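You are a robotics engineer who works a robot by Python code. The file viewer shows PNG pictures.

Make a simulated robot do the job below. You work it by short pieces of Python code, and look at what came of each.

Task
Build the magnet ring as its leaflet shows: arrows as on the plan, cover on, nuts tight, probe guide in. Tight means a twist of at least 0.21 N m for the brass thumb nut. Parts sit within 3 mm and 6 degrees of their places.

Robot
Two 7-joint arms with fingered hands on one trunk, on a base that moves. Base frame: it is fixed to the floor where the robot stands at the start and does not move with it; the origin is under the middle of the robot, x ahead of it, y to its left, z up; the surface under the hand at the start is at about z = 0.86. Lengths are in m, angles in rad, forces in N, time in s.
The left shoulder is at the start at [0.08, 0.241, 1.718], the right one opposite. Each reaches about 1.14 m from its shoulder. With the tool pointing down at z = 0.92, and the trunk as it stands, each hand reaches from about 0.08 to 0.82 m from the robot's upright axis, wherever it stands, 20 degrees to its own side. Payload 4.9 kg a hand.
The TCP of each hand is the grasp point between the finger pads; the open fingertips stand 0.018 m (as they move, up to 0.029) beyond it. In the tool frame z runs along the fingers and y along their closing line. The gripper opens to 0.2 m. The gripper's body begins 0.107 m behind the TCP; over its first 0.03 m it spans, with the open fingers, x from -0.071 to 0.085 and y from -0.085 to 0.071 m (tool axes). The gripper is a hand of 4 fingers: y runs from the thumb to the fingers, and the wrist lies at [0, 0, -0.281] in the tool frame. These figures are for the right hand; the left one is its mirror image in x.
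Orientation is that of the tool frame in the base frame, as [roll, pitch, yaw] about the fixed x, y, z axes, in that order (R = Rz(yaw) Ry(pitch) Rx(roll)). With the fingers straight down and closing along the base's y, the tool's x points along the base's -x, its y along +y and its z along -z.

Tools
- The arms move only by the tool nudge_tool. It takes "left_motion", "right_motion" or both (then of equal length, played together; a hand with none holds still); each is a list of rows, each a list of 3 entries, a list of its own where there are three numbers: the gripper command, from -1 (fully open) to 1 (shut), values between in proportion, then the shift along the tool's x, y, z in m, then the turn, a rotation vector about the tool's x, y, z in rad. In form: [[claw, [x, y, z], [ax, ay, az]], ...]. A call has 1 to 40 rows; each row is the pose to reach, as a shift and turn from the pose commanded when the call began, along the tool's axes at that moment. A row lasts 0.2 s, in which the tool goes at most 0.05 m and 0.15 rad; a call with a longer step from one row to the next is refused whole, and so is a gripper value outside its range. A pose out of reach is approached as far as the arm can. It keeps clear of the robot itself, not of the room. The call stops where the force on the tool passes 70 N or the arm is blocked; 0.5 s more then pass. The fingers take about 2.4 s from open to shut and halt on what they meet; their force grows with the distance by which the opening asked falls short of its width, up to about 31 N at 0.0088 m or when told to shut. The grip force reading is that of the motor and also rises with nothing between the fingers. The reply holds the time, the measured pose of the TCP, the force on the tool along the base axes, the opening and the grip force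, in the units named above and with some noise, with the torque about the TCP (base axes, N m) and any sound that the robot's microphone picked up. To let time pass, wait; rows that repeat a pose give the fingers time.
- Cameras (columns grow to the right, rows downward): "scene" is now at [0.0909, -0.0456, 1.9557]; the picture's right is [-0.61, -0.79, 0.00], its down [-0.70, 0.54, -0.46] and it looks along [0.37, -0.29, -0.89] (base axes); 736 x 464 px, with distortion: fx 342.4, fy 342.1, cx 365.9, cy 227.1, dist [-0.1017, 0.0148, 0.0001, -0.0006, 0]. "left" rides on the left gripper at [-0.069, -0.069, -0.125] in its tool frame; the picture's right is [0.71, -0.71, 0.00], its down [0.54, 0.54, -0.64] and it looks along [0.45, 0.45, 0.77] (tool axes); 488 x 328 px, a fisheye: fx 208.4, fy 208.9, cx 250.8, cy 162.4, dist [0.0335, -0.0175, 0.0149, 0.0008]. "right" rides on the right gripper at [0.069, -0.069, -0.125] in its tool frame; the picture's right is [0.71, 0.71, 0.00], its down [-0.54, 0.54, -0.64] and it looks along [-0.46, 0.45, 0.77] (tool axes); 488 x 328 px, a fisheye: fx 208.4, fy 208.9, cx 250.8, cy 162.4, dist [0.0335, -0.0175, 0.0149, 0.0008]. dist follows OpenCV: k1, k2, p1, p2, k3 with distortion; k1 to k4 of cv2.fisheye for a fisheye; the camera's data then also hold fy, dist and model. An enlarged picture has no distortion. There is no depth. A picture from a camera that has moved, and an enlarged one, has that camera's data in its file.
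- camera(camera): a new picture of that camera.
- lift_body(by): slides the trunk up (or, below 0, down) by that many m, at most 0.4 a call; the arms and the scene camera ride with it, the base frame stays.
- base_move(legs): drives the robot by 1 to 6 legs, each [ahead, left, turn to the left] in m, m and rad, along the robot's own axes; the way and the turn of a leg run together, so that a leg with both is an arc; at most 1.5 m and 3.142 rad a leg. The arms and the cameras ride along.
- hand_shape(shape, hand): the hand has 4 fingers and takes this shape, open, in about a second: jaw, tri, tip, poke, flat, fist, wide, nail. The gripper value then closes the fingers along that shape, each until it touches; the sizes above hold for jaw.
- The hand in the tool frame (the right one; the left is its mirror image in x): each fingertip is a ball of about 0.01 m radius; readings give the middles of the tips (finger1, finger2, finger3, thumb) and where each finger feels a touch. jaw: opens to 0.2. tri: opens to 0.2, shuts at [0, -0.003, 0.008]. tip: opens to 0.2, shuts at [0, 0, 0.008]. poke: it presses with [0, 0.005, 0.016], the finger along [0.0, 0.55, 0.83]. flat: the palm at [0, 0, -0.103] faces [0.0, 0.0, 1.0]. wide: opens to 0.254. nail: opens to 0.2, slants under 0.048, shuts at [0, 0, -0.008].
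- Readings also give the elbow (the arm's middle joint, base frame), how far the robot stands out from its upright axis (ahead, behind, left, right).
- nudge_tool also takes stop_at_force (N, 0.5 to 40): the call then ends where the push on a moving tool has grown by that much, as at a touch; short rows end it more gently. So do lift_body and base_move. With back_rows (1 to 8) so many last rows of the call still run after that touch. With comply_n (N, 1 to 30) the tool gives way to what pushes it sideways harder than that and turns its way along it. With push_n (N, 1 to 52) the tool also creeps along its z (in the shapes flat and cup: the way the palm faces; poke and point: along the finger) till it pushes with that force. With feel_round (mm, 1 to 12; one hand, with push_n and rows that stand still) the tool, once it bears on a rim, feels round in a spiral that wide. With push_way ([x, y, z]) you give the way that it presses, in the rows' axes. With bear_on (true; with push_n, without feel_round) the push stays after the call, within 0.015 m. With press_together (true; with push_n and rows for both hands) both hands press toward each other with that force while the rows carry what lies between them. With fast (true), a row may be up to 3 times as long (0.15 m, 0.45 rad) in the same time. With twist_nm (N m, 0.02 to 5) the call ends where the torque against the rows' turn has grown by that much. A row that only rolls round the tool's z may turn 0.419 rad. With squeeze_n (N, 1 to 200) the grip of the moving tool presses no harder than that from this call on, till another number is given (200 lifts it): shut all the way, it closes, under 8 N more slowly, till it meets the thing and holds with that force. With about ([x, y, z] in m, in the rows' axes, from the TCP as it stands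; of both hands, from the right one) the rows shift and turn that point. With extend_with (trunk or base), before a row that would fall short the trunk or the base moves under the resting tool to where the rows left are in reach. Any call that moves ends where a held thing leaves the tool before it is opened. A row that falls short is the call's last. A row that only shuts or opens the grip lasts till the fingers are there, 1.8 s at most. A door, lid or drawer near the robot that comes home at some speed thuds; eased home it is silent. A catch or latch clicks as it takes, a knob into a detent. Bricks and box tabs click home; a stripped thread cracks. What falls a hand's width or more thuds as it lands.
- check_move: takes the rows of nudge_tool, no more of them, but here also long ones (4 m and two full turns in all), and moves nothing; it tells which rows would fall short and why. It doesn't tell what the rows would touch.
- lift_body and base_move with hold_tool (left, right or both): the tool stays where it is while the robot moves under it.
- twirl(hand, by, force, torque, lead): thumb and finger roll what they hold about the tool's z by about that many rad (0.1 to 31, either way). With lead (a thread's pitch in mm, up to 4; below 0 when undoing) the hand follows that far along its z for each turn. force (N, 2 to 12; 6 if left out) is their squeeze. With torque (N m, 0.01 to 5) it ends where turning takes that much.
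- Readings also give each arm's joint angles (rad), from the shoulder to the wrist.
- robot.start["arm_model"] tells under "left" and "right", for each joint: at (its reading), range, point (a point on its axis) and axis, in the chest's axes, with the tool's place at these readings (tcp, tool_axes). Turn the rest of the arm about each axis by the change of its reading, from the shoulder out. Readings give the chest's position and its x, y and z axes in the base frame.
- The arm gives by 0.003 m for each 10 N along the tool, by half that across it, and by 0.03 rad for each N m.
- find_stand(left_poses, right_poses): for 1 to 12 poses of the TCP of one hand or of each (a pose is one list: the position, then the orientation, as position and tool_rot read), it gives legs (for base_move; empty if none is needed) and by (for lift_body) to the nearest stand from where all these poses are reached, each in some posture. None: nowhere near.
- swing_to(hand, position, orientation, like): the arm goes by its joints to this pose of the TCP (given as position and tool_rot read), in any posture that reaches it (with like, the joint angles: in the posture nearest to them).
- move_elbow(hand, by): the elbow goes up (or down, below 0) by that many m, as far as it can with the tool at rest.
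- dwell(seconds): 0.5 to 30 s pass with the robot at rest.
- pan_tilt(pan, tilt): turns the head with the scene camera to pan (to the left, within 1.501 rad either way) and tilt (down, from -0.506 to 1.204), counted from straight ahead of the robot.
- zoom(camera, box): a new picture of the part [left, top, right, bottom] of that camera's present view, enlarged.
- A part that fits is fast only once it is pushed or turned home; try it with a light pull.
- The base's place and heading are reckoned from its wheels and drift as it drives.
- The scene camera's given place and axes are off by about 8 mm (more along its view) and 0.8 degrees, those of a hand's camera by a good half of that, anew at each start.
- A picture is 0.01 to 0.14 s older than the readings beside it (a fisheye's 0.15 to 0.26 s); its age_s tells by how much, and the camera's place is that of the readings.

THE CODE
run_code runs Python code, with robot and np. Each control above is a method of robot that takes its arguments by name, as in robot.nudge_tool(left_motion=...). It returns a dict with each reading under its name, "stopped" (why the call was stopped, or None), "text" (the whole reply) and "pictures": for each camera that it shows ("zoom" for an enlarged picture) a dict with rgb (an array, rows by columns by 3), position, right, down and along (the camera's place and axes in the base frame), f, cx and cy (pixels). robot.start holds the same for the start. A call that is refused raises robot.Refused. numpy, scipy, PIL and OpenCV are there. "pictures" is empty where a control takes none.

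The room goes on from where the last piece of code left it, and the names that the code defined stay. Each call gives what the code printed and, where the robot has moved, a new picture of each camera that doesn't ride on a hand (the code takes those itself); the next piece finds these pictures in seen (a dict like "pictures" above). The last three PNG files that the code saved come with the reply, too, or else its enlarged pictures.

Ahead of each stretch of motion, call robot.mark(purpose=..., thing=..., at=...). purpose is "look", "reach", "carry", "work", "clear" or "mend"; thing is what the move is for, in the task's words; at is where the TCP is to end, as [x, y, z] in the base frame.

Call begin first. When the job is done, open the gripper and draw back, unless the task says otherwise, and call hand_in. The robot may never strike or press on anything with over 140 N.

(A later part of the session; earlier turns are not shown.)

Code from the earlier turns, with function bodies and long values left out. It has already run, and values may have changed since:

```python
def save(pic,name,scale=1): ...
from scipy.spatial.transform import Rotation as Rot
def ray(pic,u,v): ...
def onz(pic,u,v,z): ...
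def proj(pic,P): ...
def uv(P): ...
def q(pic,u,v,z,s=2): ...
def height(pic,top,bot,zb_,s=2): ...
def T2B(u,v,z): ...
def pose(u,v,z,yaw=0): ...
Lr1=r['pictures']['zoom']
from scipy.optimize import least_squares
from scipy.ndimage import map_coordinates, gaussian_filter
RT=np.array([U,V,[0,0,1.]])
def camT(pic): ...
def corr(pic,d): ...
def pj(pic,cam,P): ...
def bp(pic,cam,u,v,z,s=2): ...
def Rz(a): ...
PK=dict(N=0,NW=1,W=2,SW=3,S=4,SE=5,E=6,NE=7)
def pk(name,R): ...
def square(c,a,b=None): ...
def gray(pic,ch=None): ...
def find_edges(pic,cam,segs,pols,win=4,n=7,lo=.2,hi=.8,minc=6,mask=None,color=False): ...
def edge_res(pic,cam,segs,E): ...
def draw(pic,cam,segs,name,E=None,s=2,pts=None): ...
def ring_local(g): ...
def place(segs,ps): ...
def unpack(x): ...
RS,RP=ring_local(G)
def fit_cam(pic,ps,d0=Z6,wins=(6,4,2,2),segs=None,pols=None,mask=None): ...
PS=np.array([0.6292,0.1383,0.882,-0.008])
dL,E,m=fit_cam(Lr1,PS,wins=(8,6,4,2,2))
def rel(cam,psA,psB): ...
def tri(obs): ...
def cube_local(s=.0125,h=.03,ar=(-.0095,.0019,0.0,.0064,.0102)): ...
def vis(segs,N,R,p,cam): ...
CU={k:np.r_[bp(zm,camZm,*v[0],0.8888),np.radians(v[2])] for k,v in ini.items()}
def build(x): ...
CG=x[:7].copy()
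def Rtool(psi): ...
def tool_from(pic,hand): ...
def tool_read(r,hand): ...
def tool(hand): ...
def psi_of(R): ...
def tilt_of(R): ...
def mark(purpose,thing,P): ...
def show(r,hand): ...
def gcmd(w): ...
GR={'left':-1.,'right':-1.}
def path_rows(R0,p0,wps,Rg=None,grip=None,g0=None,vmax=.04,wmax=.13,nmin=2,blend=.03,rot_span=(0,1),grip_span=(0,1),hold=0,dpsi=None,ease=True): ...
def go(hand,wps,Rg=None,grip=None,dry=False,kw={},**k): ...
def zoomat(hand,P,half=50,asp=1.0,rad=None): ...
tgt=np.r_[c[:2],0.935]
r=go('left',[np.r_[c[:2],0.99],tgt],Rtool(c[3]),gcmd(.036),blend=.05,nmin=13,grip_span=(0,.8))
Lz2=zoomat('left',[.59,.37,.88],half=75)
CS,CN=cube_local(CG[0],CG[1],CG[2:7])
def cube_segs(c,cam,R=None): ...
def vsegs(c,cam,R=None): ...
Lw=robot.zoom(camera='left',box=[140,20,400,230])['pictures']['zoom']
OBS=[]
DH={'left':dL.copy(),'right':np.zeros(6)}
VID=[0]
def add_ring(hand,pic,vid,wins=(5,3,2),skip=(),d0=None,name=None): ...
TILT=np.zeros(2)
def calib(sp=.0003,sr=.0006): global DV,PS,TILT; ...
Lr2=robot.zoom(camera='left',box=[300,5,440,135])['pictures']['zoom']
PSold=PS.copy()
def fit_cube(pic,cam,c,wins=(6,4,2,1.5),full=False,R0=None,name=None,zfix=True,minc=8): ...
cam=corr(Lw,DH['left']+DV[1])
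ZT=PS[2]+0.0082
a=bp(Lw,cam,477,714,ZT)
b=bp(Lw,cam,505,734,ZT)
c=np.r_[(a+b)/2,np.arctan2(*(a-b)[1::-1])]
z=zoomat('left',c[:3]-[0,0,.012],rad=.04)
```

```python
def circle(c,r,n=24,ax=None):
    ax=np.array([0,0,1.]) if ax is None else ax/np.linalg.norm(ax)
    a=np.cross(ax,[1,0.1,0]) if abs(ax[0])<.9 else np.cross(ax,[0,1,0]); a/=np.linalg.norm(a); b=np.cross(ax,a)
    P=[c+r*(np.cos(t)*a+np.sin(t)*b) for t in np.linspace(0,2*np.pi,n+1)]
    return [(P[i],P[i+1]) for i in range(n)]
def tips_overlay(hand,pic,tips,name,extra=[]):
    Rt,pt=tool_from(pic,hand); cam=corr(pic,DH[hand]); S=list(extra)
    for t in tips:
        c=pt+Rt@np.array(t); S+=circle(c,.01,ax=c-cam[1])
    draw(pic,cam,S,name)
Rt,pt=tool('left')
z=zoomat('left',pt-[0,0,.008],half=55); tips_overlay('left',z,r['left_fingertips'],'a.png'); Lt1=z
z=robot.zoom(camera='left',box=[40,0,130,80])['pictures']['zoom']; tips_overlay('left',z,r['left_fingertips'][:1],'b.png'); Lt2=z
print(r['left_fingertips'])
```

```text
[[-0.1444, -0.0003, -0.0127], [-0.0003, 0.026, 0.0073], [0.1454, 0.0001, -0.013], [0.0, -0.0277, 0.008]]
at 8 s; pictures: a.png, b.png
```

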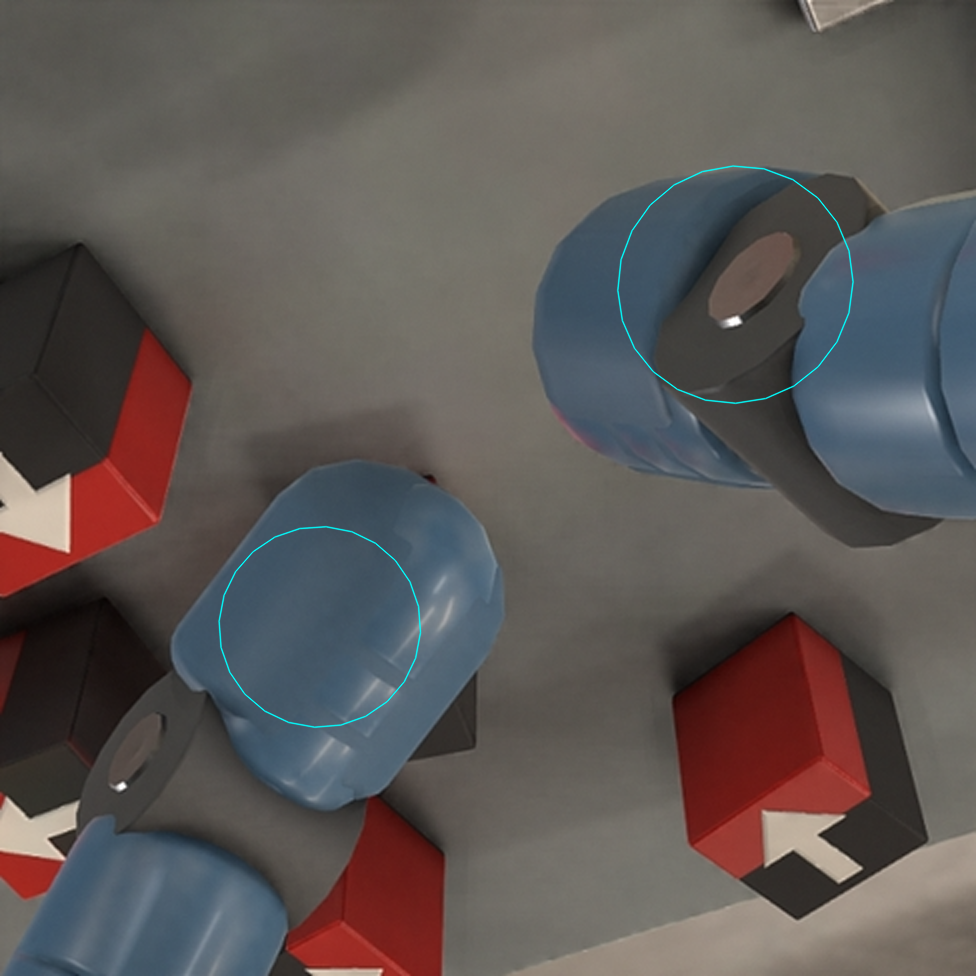

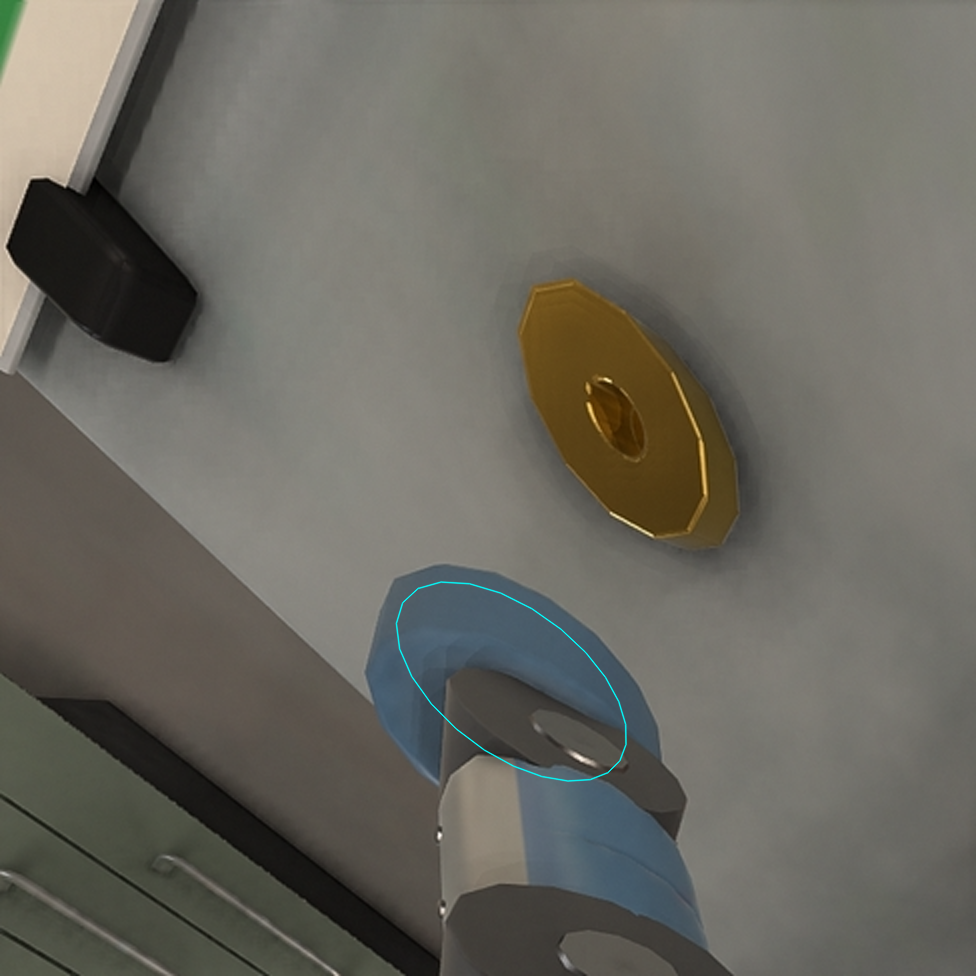

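```python
c=CU['m3']
mark('reach','magnet',np.r_[c[:2],0.891])
r=go('left',[np.r_[c[:2],0.94],np.r_[c[:2],0.92]],Rtool(c[3]),gcmd(.042),blend=.04,vmax=.03,nmin=5)
VID[0]=2
z=zoomat('left',c[:3]-[0,0,.005],rad=.045)
c2,_=fit_cube(z,corr(z,DH['left']),c,wins=(10,6,3,2),name='b.png')
zr=zoomat('left',PS[:3]+[0,.03,0],half=75); save(robot.camera(camera='left')['pictures']['left'],'a.png',2)
```

```text
t 9.8 stopped: None | p [0.5129 0.3204 0.9191] psi 19.96 F [-0.1018 -0.6997  0.7   ] M [-0.02  0.01  0.  ] w 0.0406 gf 0.0
    left_fingertips: [[-0.146, -0.0014, -0.0127], [-0.0004, 0.0293, 0.0077], [0.1455, 0.0002, -0.0123], [-0.0001, -0.0304, 0.0078]]
    left_joint angles: [-0.066, -0.349, 0.117, 1.817, 0.04, -1.47, 1.876]
    left joints allow a turn about the tool's z of: [5.934, -1.222]
    cam-tcp [0.5125 0.3199 0.9197] psi 20.03 tilt [ 0.0021  0.0017 -0.    ] rows 6
cube n 74 inl 69 med 0.09 p [0.5146 0.3195 0.8892] yaw 20.23 up [-0. -0.  1.]
at 10 s; pictures: scene, b.png, a.png
```

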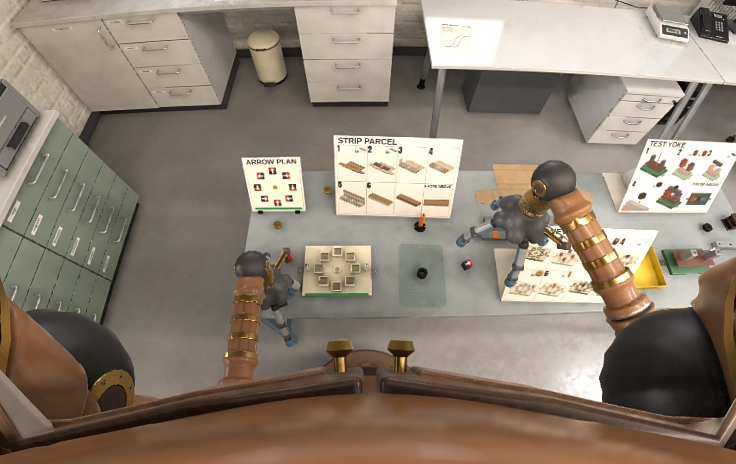

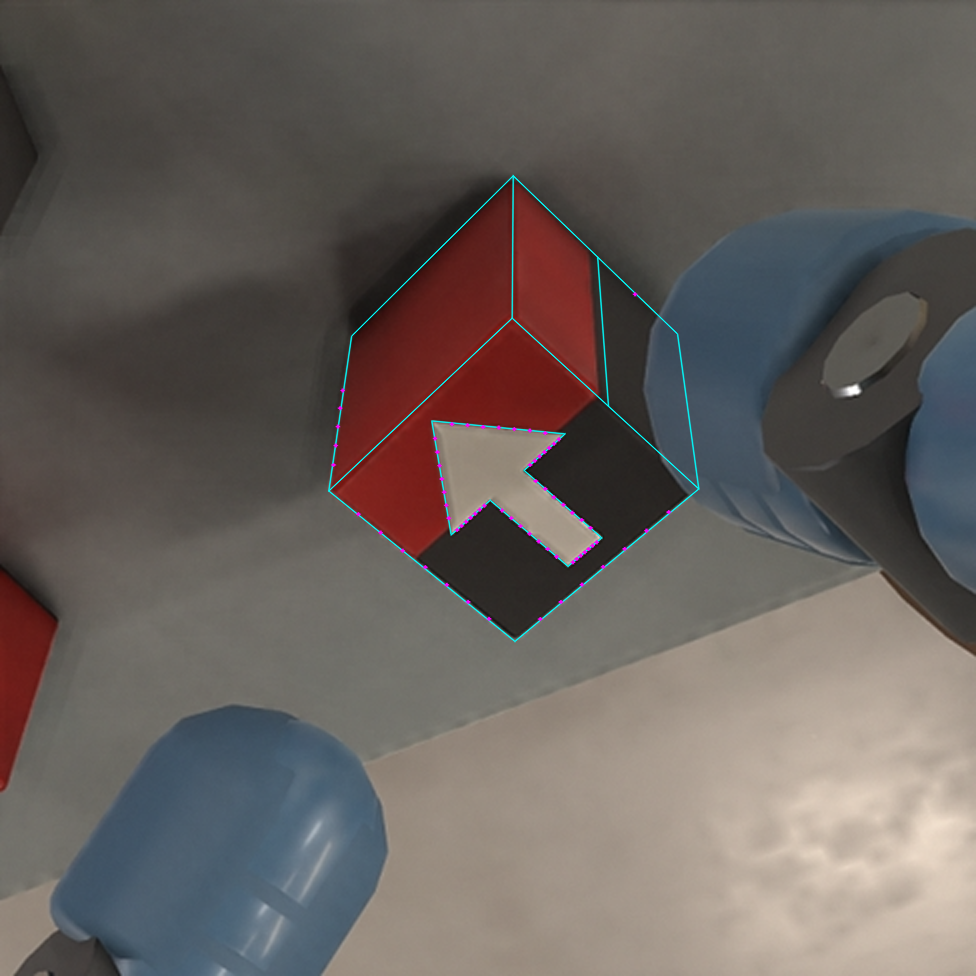

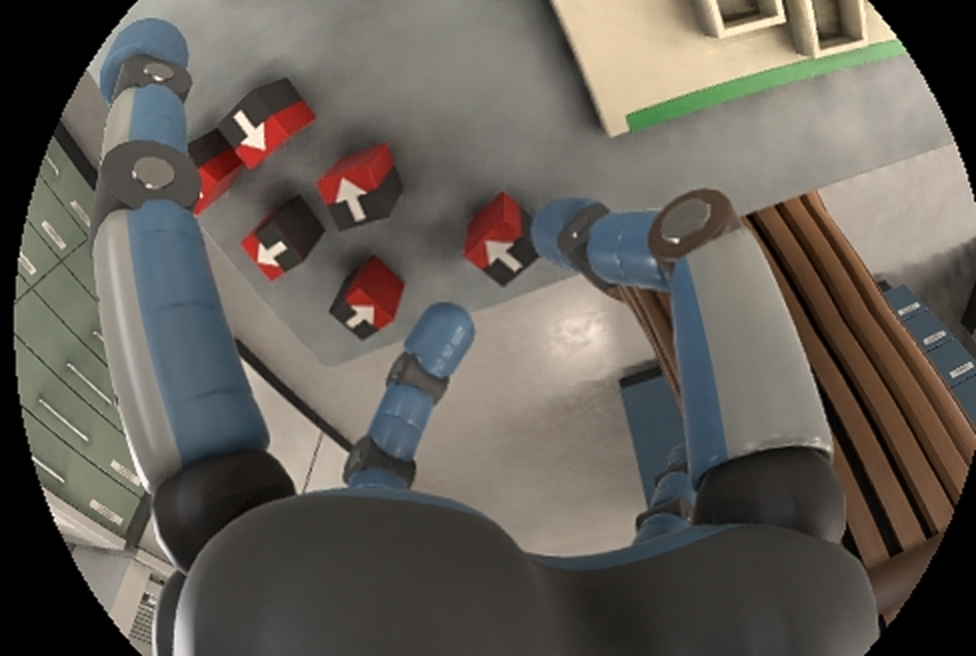

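```python
CU['m3']=c2; c=c2
r=go('left',[np.r_[c[:2],0.890]],Rtool(c[3]),vmax=.015,nmin=3)
def grip(hand,g,n=1,**kw):
    r=robot.nudge_tool(**{hand+'_motion':[[float(g),[0,0,0],[0,0,0]]]*n},**kw); GR[hand]=g; show(r,hand); return r
z=zoomat('left',c[:3]-[0,0,.005],rad=.045); c3,_=fit_cube(z,corr(z,DH['left']),c,wins=(10,6,3,2),name='a.png')
r=grip('left',1.0,squeeze_n=20)
z=zoomat('left',c[:3]-[0,0,.005],rad=.045); c4,R4=fit_cube(z,corr(z,DH['left']),c3,wins=(14,10,6,3,2),name='b.png')
Rt,pt=tool('left'); print(pt,Rt.T@(c4[:3]-pt))
```

```text
t 10.9 stopped: None | p [0.5133 0.3205 0.8917] psi 20.48 F [0.201  0.3995 0.1   ] M [ 0.0019 -0.036   0.    ] w 0.0406 gf 0.1
    left_fingertips: [[-0.146, -0.0014, -0.0127], [-0.0004, 0.0293, 0.0077], [0.1455, 0.0002, -0.0123], [-0.0001, -0.0304, 0.0078]]
    left_joint angles: [-0.061, -0.335, 0.11, 1.735, 0.035, -1.396, 1.883]
    left joints allow a turn about the tool's z of: [5.934, -1.222]
    cam-tcp [0.5136 0.3201 0.8914] psi 20.56 tilt [ 0.0031 -0.003   0.    ] rows 3
cube n 78 inl 67 med 0.15 p [0.5121 0.3198 0.8892] yaw 20.44 up [0. 0. 1.]
t 12.4 stopped: None | p [0.5141 0.3203 0.8899] psi 20.48 F [-0.7977  0.902  -0.2   ] M [0.0461 0.0219 0.01  ] w 0.0204 gf 20.0
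    left_fingertips: [[-0.1347, 0.0001, -0.0038], [-0.0004, 0.0187, 0.0081], [0.1354, 0.0007, -0.0044], [-0.0001, -0.02, 0.0084]]
    left_touch: [-, [-0.0006, 0.0119, 0.0075], -, [-0.0004, -0.0132, 0.0077]]
    left_joint angles: [-0.061, -0.333, 0.11, 1.731, 0.035, -1.395, 1.883]
    left joints allow a turn about the tool's z of: [5.934, -1.222]
cube n 71 inl 66 med 0.13 p [0.5124 0.3207 0.8892] yaw 20.81 up [-0. -0.  1.]
[0.5136 0.3206 0.8898] [0.0011 0.0005 0.0007]
at 12 s; pictures: scene, a.png, b.png
```

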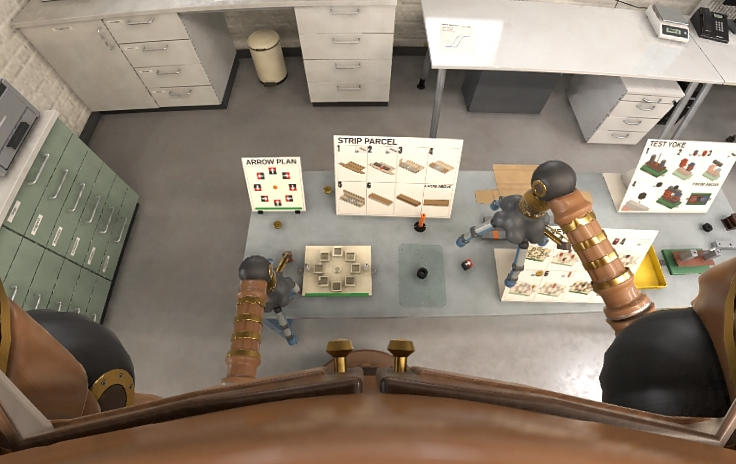

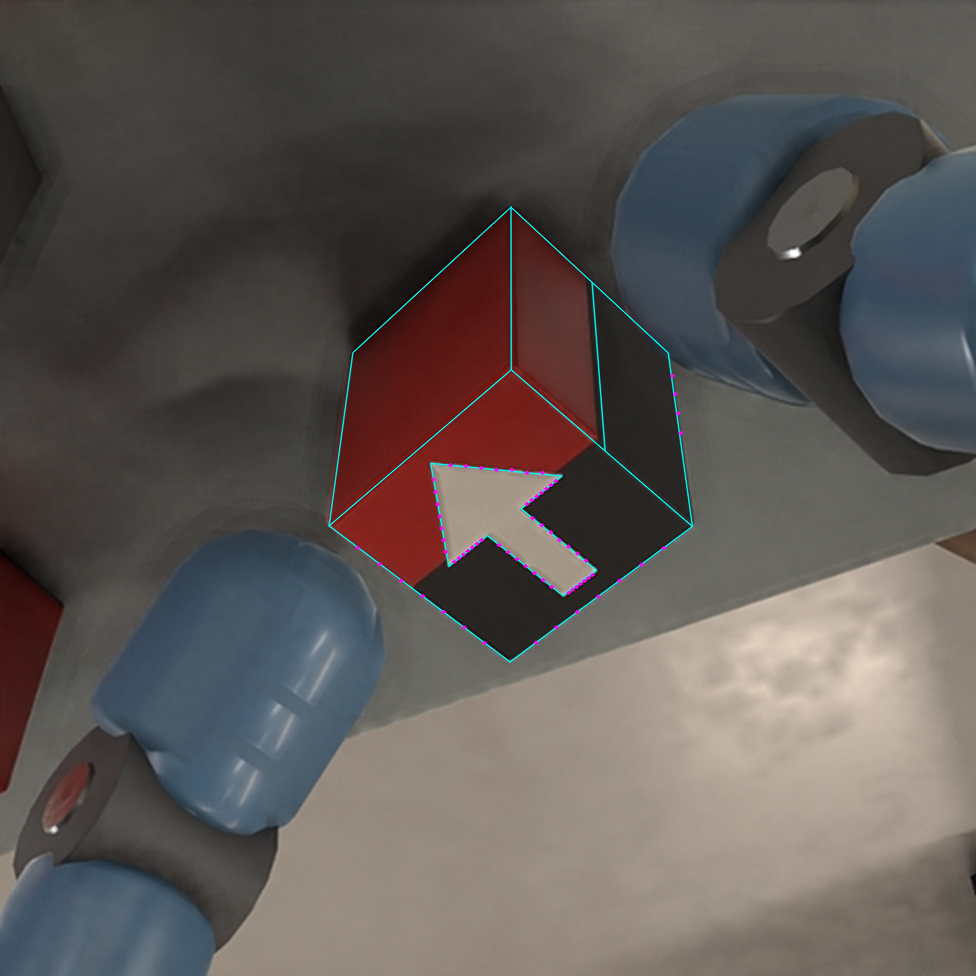

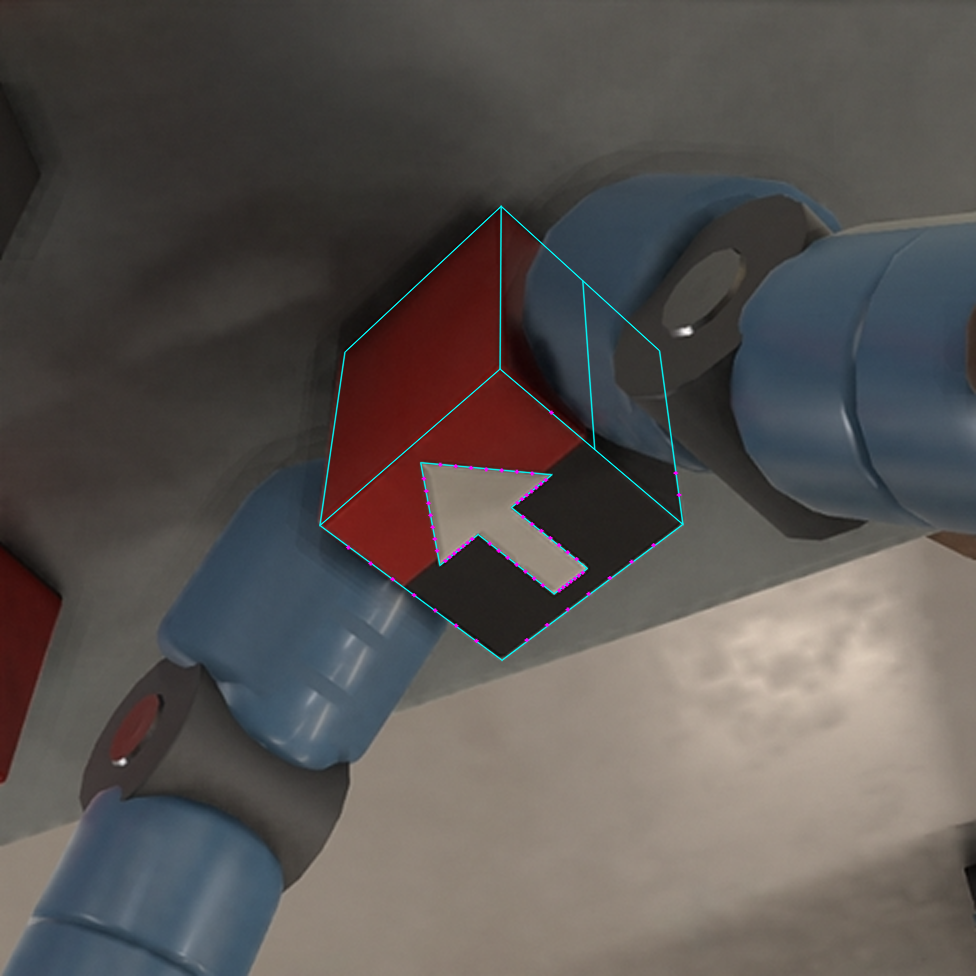

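```python
def held(hand,c,Rc,pic):
    Rt,pt=tool_from(pic,hand); return Rt.T@Rc,Rt.T@(c[:3]-pt)
H=held('left',c4,R4,z)
def pocket(n): return PS[:3]+Rz(PS[3])@pk(n,.062)
ARW=dict(N=0,S=0,E=np.pi,W=np.pi,NE=-np.pi/2,SW=-np.pi/2,NW=np.pi/2,SE=np.pi/2)
def tool_for(H,n,gap):
    "tool pose that has the held cube's bottom 'gap' above the rim of pocket n"
    Rc=Rz(PS[3]+ARW[n]); pc=pocket(n)+[0,0,.032+gap]; Rt=Rc@H[0].T; return Rt,pc-Rt@H[1]
Rg,pg=tool_for(H,'S',.008); print(pg,np.degrees(psi_of(Rg)))
Rt,pt=tool('left')
mark('carry','magnet',tool_for(H,'S',-.014)[1])
r=go('left',[np.r_[pt[:2],.955],np.r_[pg[:2],.955],pg],Rg,blend=.035,vmax=.035,rot_span=(.15,.85))
save(robot.camera(camera='left')['pictures']['left'],'a.png',2)
zr=zoomat('left',pocket('S')+[.02,0,0],half=125,asp=1.2)
VID[0]=3; d=add_ring('left',zr,3,wins=(8,5,3,2),skip=('S',),name='b.png')
```

```text
[0.5652 0.1436 0.9216] -0.2928556456475049
t 14.9 stopped: None | p [0.5659 0.1435 0.9224] psi -0.32 F [ 0.5407  0.2786 -0.5   ] M [ 0.0039 -0.022  -0.03  ] w 0.0204 gf 19.9
    left_fingertips: [[-0.1155, -0.0001, 0.0061], [-0.0004, 0.0187, 0.0081], [0.1206, -0.0002, 0.0053], [-0.0001, -0.02, 0.0084]]
    left_touch: [-, [-0.0004, 0.0125, 0.0078], -, [0.0003, -0.0133, 0.0079]]
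    left_joint angles: [-0.232, -0.178, -0.131, 1.686, -0.024, -1.504, 1.93]
    left joints allow a turn about the tool's z of: [5.061, -1.047]
    cam-tcp [0.5654 0.144  0.9232] psi -0.50 tilt [ 0.0011 -0.0035  0.    ] rows 11
ring view 3 198 of 203 med 0.101 d-d0 mm [-0.2085  1.9302 -1.472  -0.3866  1.8246 -1.776 ]
at 15 s; pictures: scene, a.png, b.png
```

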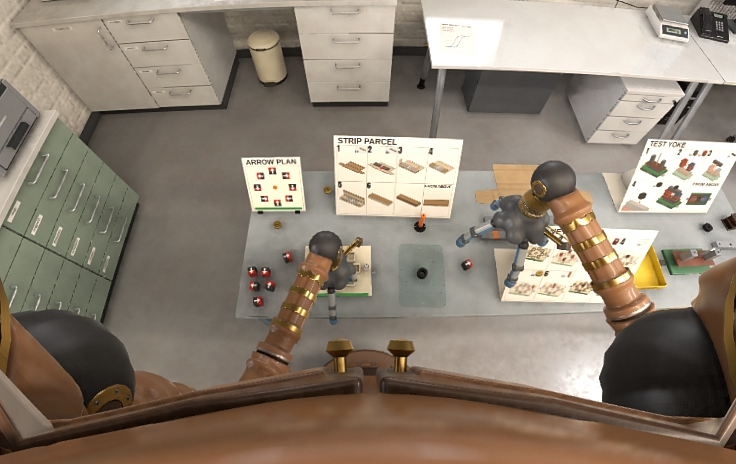

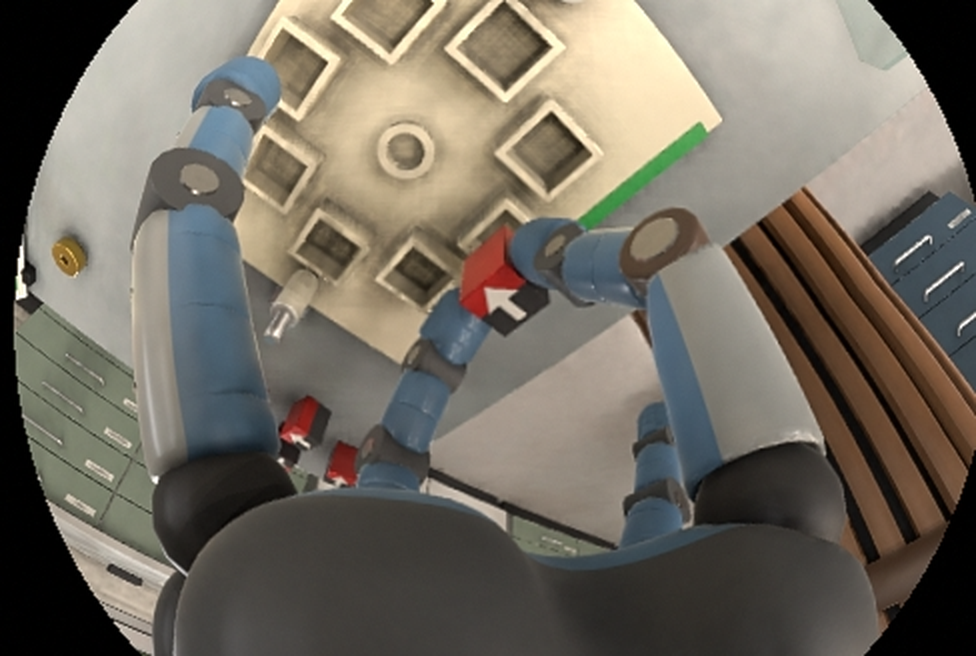

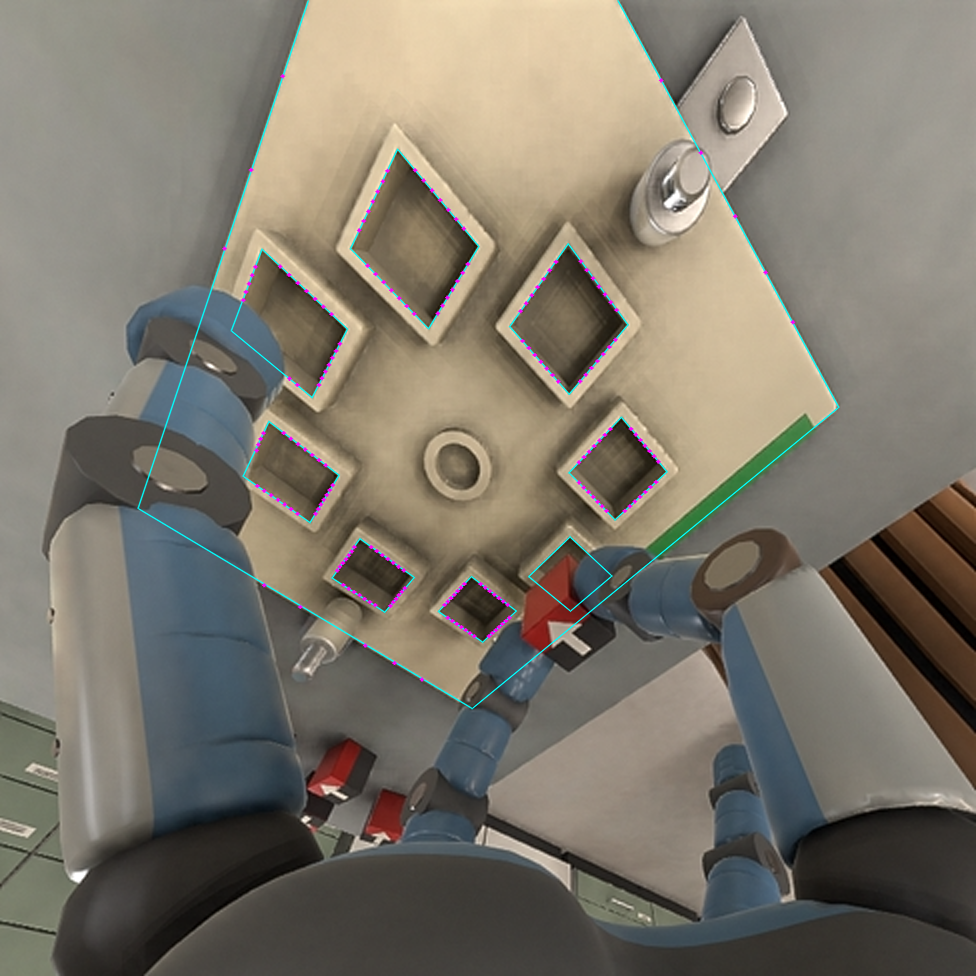

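```python
def cube_local2(s,h,ar,za=.0003):
    segs,N=cube_local(s,h,ar); segs=segs[:12]+segs[14:]; N=N[:12]+N[14:]
    segs=[(A+[0,0,za-.0002],B+[0,0,za-.0002]) if i>=12 else (A,B) for i,(A,B) in enumerate(segs)]
    return segs,N
CS,CN=cube_local2(CG[0],CG[1],CG[2:7],.0002)
def bluemask(pic):
    a=gaussian_filter(np.asarray(pic['rgb']).astype(float),(1,1,0)); return (a[...,2]>a[...,0]+12)
Rt,pt=tool('left'); zc_=zoomat('left',pt-[0,0,.015],rad=.035)
cam=corr(zc_,d)
pc=pt+Rt@H[1]; Rc=Rt@H[0]
# predicted, through the calibrated camera, then shifted into the ring-fitted camera
c0=corr(zc_,DH['left']); Q=cam[0]@c0[0].T; pc=Q@(pc-c0[1])+cam[1]; Rc=Q@Rc
print('pred',pc,Rc[:,2])
for mc in (8,4):
    cc,Rcc=fit_cube(zc_,cam,np.r_[pc,0],wins=(10,6,3,2),full=True,R0=Rc,zfix=False,name='a.png',minc=mc)
print('pocket',pocket('S'),np.degrees(PS[3]))
bot=cc[:3]-Rcc[:,2]*.032; print('bottom - pocket',(bot-pocket('S'))*1000)
draw(zc_,cam,place(RS,PS),'b.png')
```

```text
pred [0.5638 0.1449 0.925 ] [ 0.0035 -0.0001  1.    ]
cube n 85 inl 76 med 0.16 p [0.5639 0.145  0.925 ] yaw -0.41 up [-0.0086 -0.0022  1.    ]
cube n 97 inl 83 med 0.2 p [0.5639 0.145  0.925 ] yaw -0.40 up [-0.0085 -0.0014  1.    ]
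pocket [0.5641 0.1441 0.881 ] -0.014565552213804343
bottom - pocket [ 0.0578  0.8964 11.9866]
at 15 s; pictures: a.png, b.png
```

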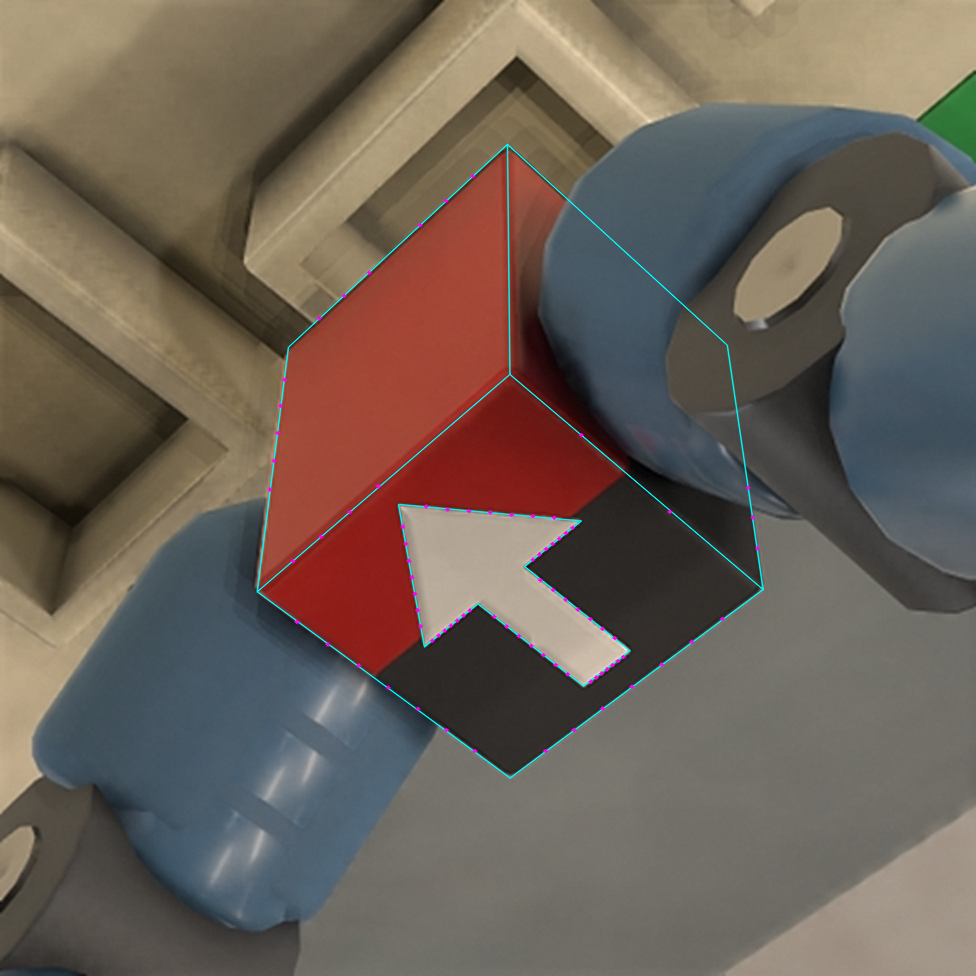

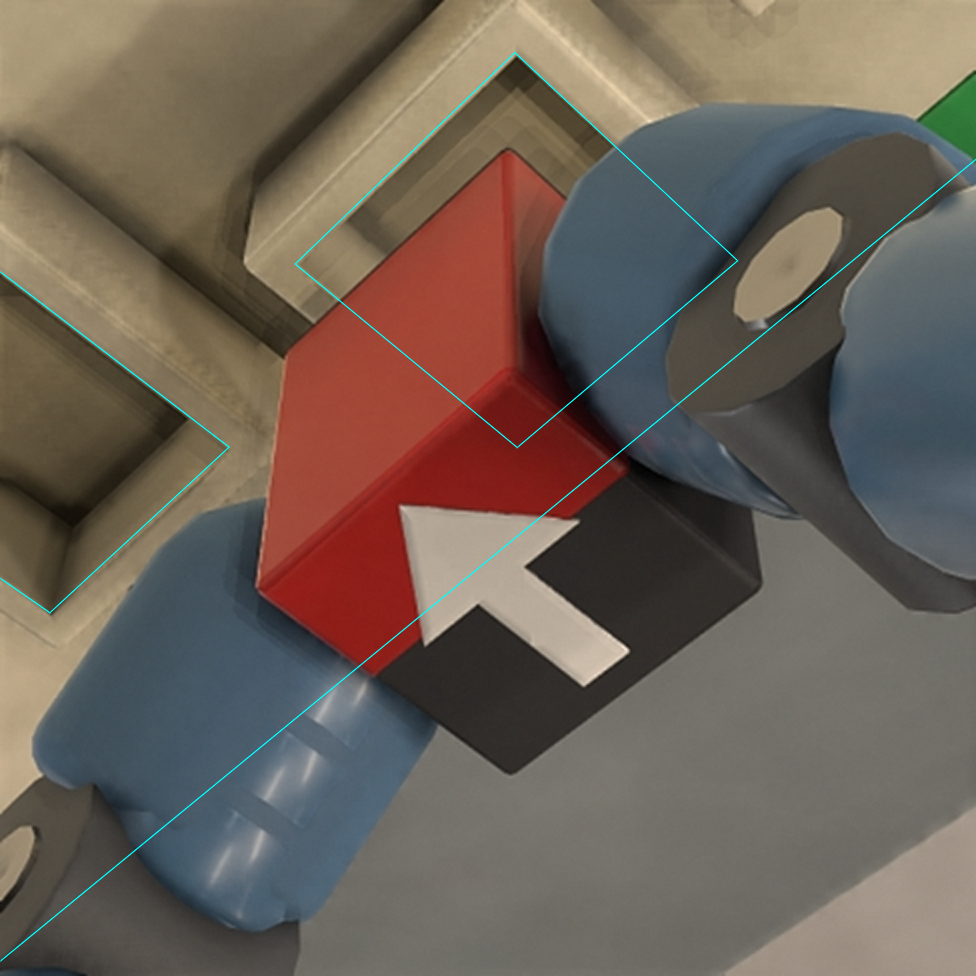

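```python
print(zr['position'],zr['age_s'],zc_['position'],zc_['age_s'])
zr2=zoomat('left',pocket('S')+[.02,0,0],half=125,asp=1.2); print(zr2['position'],zr2['age_s'])
OBS.pop(); d=add_ring('left',zr2,3,wins=(8,5,3,2),skip=('S',))
calib(sp=.0005,sr=.001)
```

```text
[ 0.552  -0.3192  1.0484] 0.225 [ 0.552  -0.3192  1.0484] 0.225
[ 0.552  -0.3192  1.0484] 0.225
ring view 3 198 of 203 med 0.102 d-d0 mm [-0.2022  1.93   -1.4675 -0.3742  1.7932 -1.8061]
left [ 0.5165  2.2943  1.9749 -4.3041 -6.1025 -0.2375] sd [1.8839 2.3685 2.5466 0.936  2.0266 2.5142]
PS [0.6261 0.1436 0.88   0.0015] sd [1.6471 1.8718 3.0166 3.121 ]
  view 0 [-0.1513 -0.23    0.3376  0.4868 -0.782   1.1224]
  view 1 [ 0.266  -0.614   0.7031 -0.3945 -0.0729 -0.2073]
  view 3 [-0.1004  0.9078 -0.9858 -0.2119  0.6854 -0.9217]
at 15 s; pictures: 085_zoom.png
```

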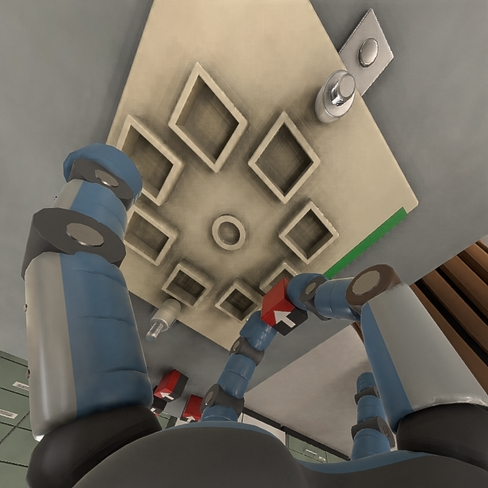

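```python
FILLED=[]
def measure(hand,n,H,name=None,add=True):
    "held cube against pocket n, both from the same instant"
    VID[0]+=1
    Rt,pt=tool(hand); mid=(PS[:3]+pocket(n))/2
    zr=zoomat(hand,mid,half=105,asp=1.2)
    d=add_ring(hand,zr,VID[0],wins=(8,5,3,2),skip=tuple([n]+FILLED),name='b.png' if name else None)
    if not add: OBS.pop()
    z=zoomat(hand,pt-[0,0,.015],rad=.035); cam=corr(z,d); c0=corr(z,DH[hand]); Q=cam[0]@c0[0].T
    pc=Q@(pt+Rt@H[1]-c0[1])+cam[1]; Rc=Q@Rt@H[0]
    cc,Rcc=fit_cube(z,cam,np.r_[pc,0],wins=(10,6,3,2),full=True,R0=Rc,zfix=False,minc=5)
    if name: draw(z,cam,vsegs(cc,cam,Rcc)+place(RS,PS)[4*list(PK).index(n):][:4],name)
    bot=cc[:3]-Rcc[:,2]*.032; e=bot-pocket(n); er=Rot.from_matrix(Rcc@Rz(PS[3]+ARW[n]).T).as_rotvec()
    print('slip mm',(cc[:3]-pc)*1e3,'| bottom-pocket mm',e*1e3,'rot deg',np.degrees(er))
    return e,er,cc[:3]-pocket(n)
def adjust(hand,e,er,gap,ktilt=.5,**k):
    Rt,pt=tool(hand); Rr=Rot.from_rotvec(-er*np.array([ktilt,ktilt,1])).as_matrix()
    b=pt-np.array([0,0,.033]); pg=b-e+[0,0,gap]+Rr@(pt-b)
    return pg,Rr@Rt
e=np.array([0.00006,0.0009,0.012]); er=np.array([0,-.003,np.radians(-.4)])
pg,Rg=adjust('left',e,er,.003)
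r=go('left',[pg],Rg,nmin=2,hold=1,kw=dict(squeeze_n=200))
e,er,et=measure('left','S',H,name='a.png')
```

```text
t 15.7 stopped: None | p [0.567  0.1429 0.9147] psi -0.32 F [ 0.1806  0.2595 -0.5   ] M [ 0.03    0.0099 -0.02  ] w 0.0207 gf 30.6
    left_fingertips: [[-0.1155, -0.0001, 0.0061], [-0.0004, 0.0187, 0.0081], [0.1206, -0.0002, 0.0053], [-0.0008, -0.019, 0.0073]]
    left_touch: [-, [-0.0005, 0.0126, 0.008], -, [0.0001, -0.0131, 0.007]]
    left_joint angles: [-0.232, -0.175, -0.133, 1.66, -0.023, -1.48, 1.934]
    left joints allow a turn about the tool's z of: [5.061, -1.047]
    cam-tcp [0.565  0.1418 0.9135] psi -0.40 tilt [-0.0008 -0.0045 -0.    ] rows 3
ring view 4 182 of 183 med 0.094 d-d0 mm [-1.1452  0.2906  0.5633 -0.1949  2.1507  1.5058]
cube n 88 inl 75 med 0.16 p [0.5636 0.1434 0.9127] yaw -0.21 up [-0.0015  0.0022  1.    ]
slip mm [-0.4886  0.0845 -0.0011] | bottom-pocket mm [-0.4891 -0.219   0.6403] rot deg [-0.1276 -0.0873 -0.2907]
at 16 s; pictures: scene, b.png, a.png
```

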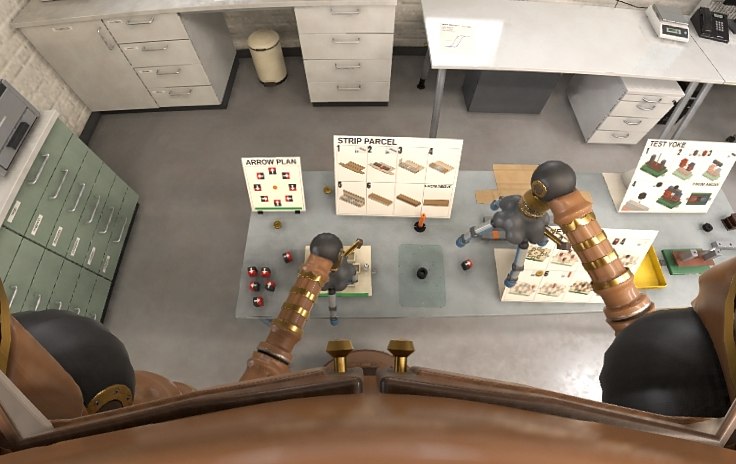

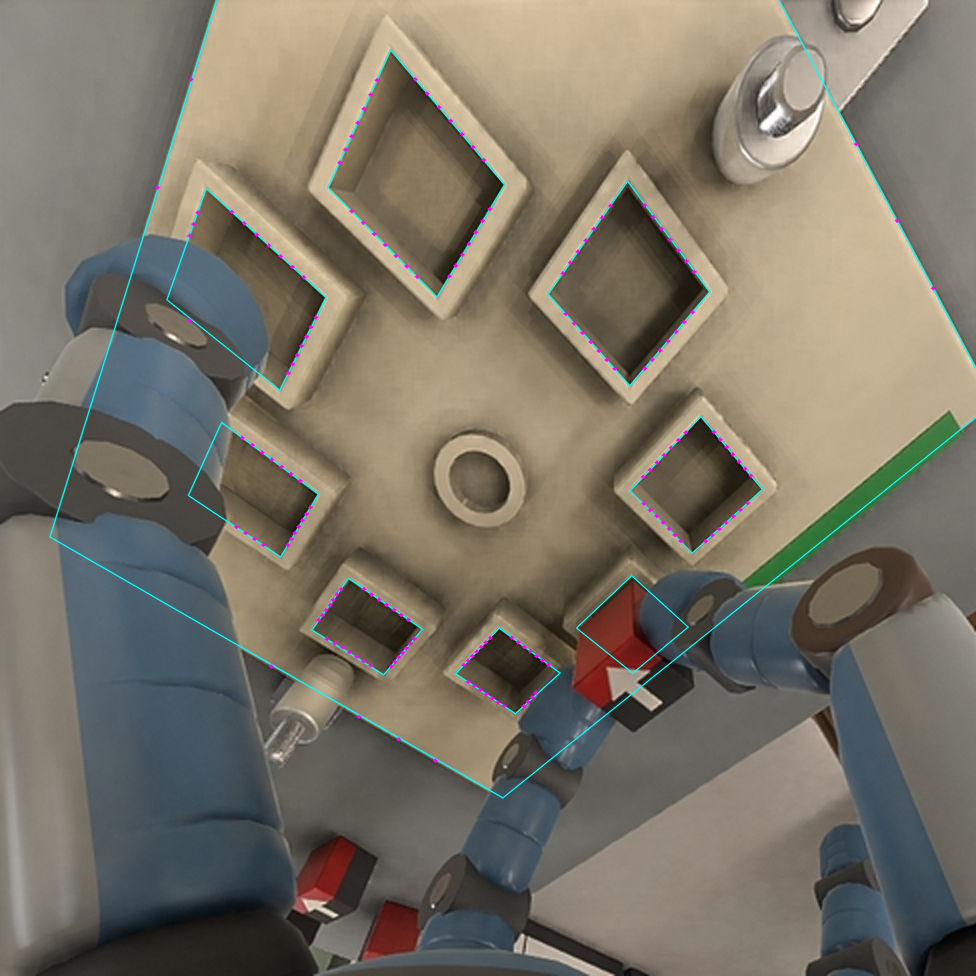

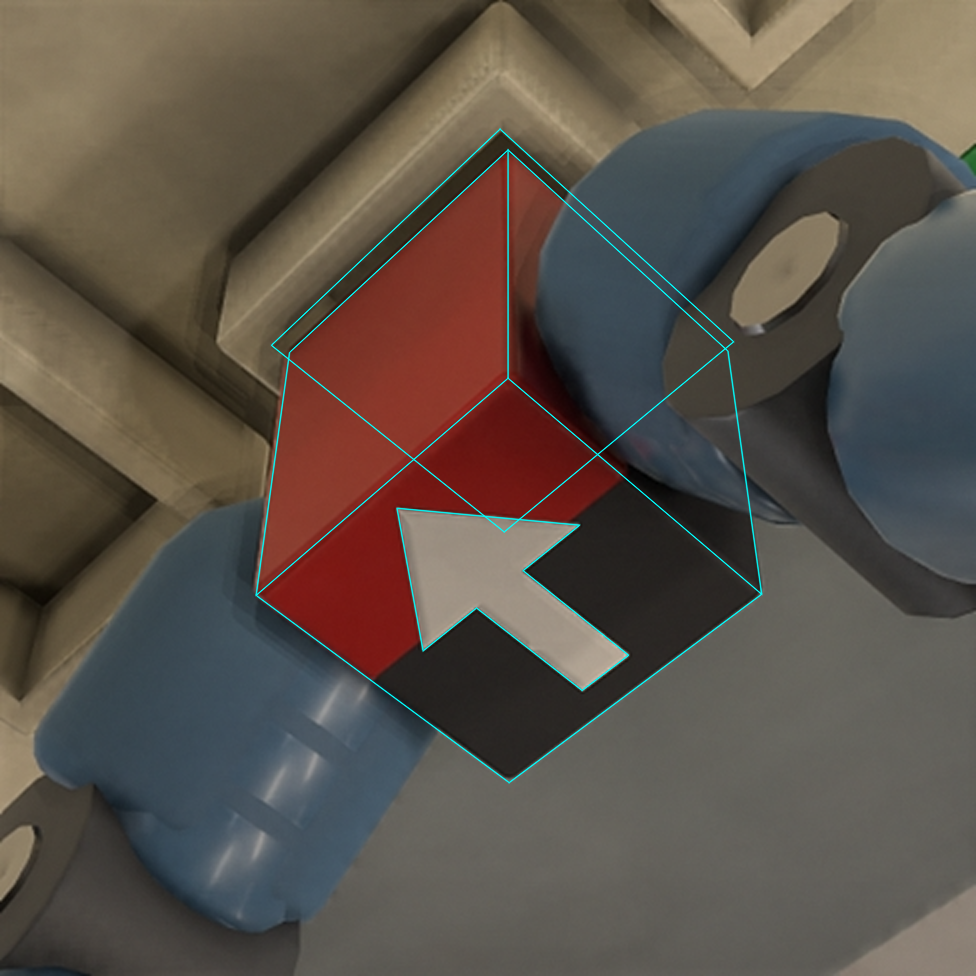

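```python
Rt,pt=tool('left')
p1=pt+np.array([-e[0],-e[1],-.0005]); p2=p1+[0,0,-.0155]
r=go('left',[p1,p2],Rz(-er[2])@Rt,vmax=.004,blend=.0003,kw=dict(stop_at_force=5))
e,er,et=measure('left','S',H,name='a.png',add=False)
```

```text
t 17.4 stopped: stopped in row 6 (left hand): the force on the tool changed by as much as was asked; the commanded pose now lies on the row's line, as far along as the tool got | p [0.5664 0.142  0.9032] psi 0.20 F [-1.3002 -0.0967 -0.9   ] M [ 0.0321  0.0239 -0.02  ] w 0.0209 gf 31.0
    left_fingertips: [[-0.1155, -0.0001, 0.0061], [0.0006, 0.0182, 0.007], [0.1206, -0.0002, 0.0053], [-0.0008, -0.019, 0.0073]]
    left_touch: [-, [0.0001, 0.0121, 0.0064], -, [-0.0006, -0.0126, 0.0065]]
    left_joint angles: [-0.23, -0.166, -0.136, 1.627, -0.023, -1.457, 1.943]
    left joints allow a turn about the tool's z of: [5.061, -1.047]
    stopped in row 6 (left hand): the force on the tool changed by as much as was asked; the commanded pose now lies on the row's line, as far along as the tool got
    cam-tcp [0.5656 0.1417 0.9019] psi 0.05 tilt [-0.0003 -0.0022 -0.    ] rows 6
ring view 5 175 of 177 med 0.101 d-d0 mm [-1.1532 -0.0455  1.014   0.2872  0.6778  0.107 ]
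cube n 84 inl 77 med 0.15 p [0.5642 0.1434 0.9003] yaw 0.47 up [ 0.0095 -0.0058  0.9999]
slip mm [-0.6588 -0.0064 -0.1341] | bottom-pocket mm [ -0.2278   0.053  -11.7121] rot deg [0.3348 0.5423 0.3815]
at 17 s; pictures: scene, b.png, a.png
```

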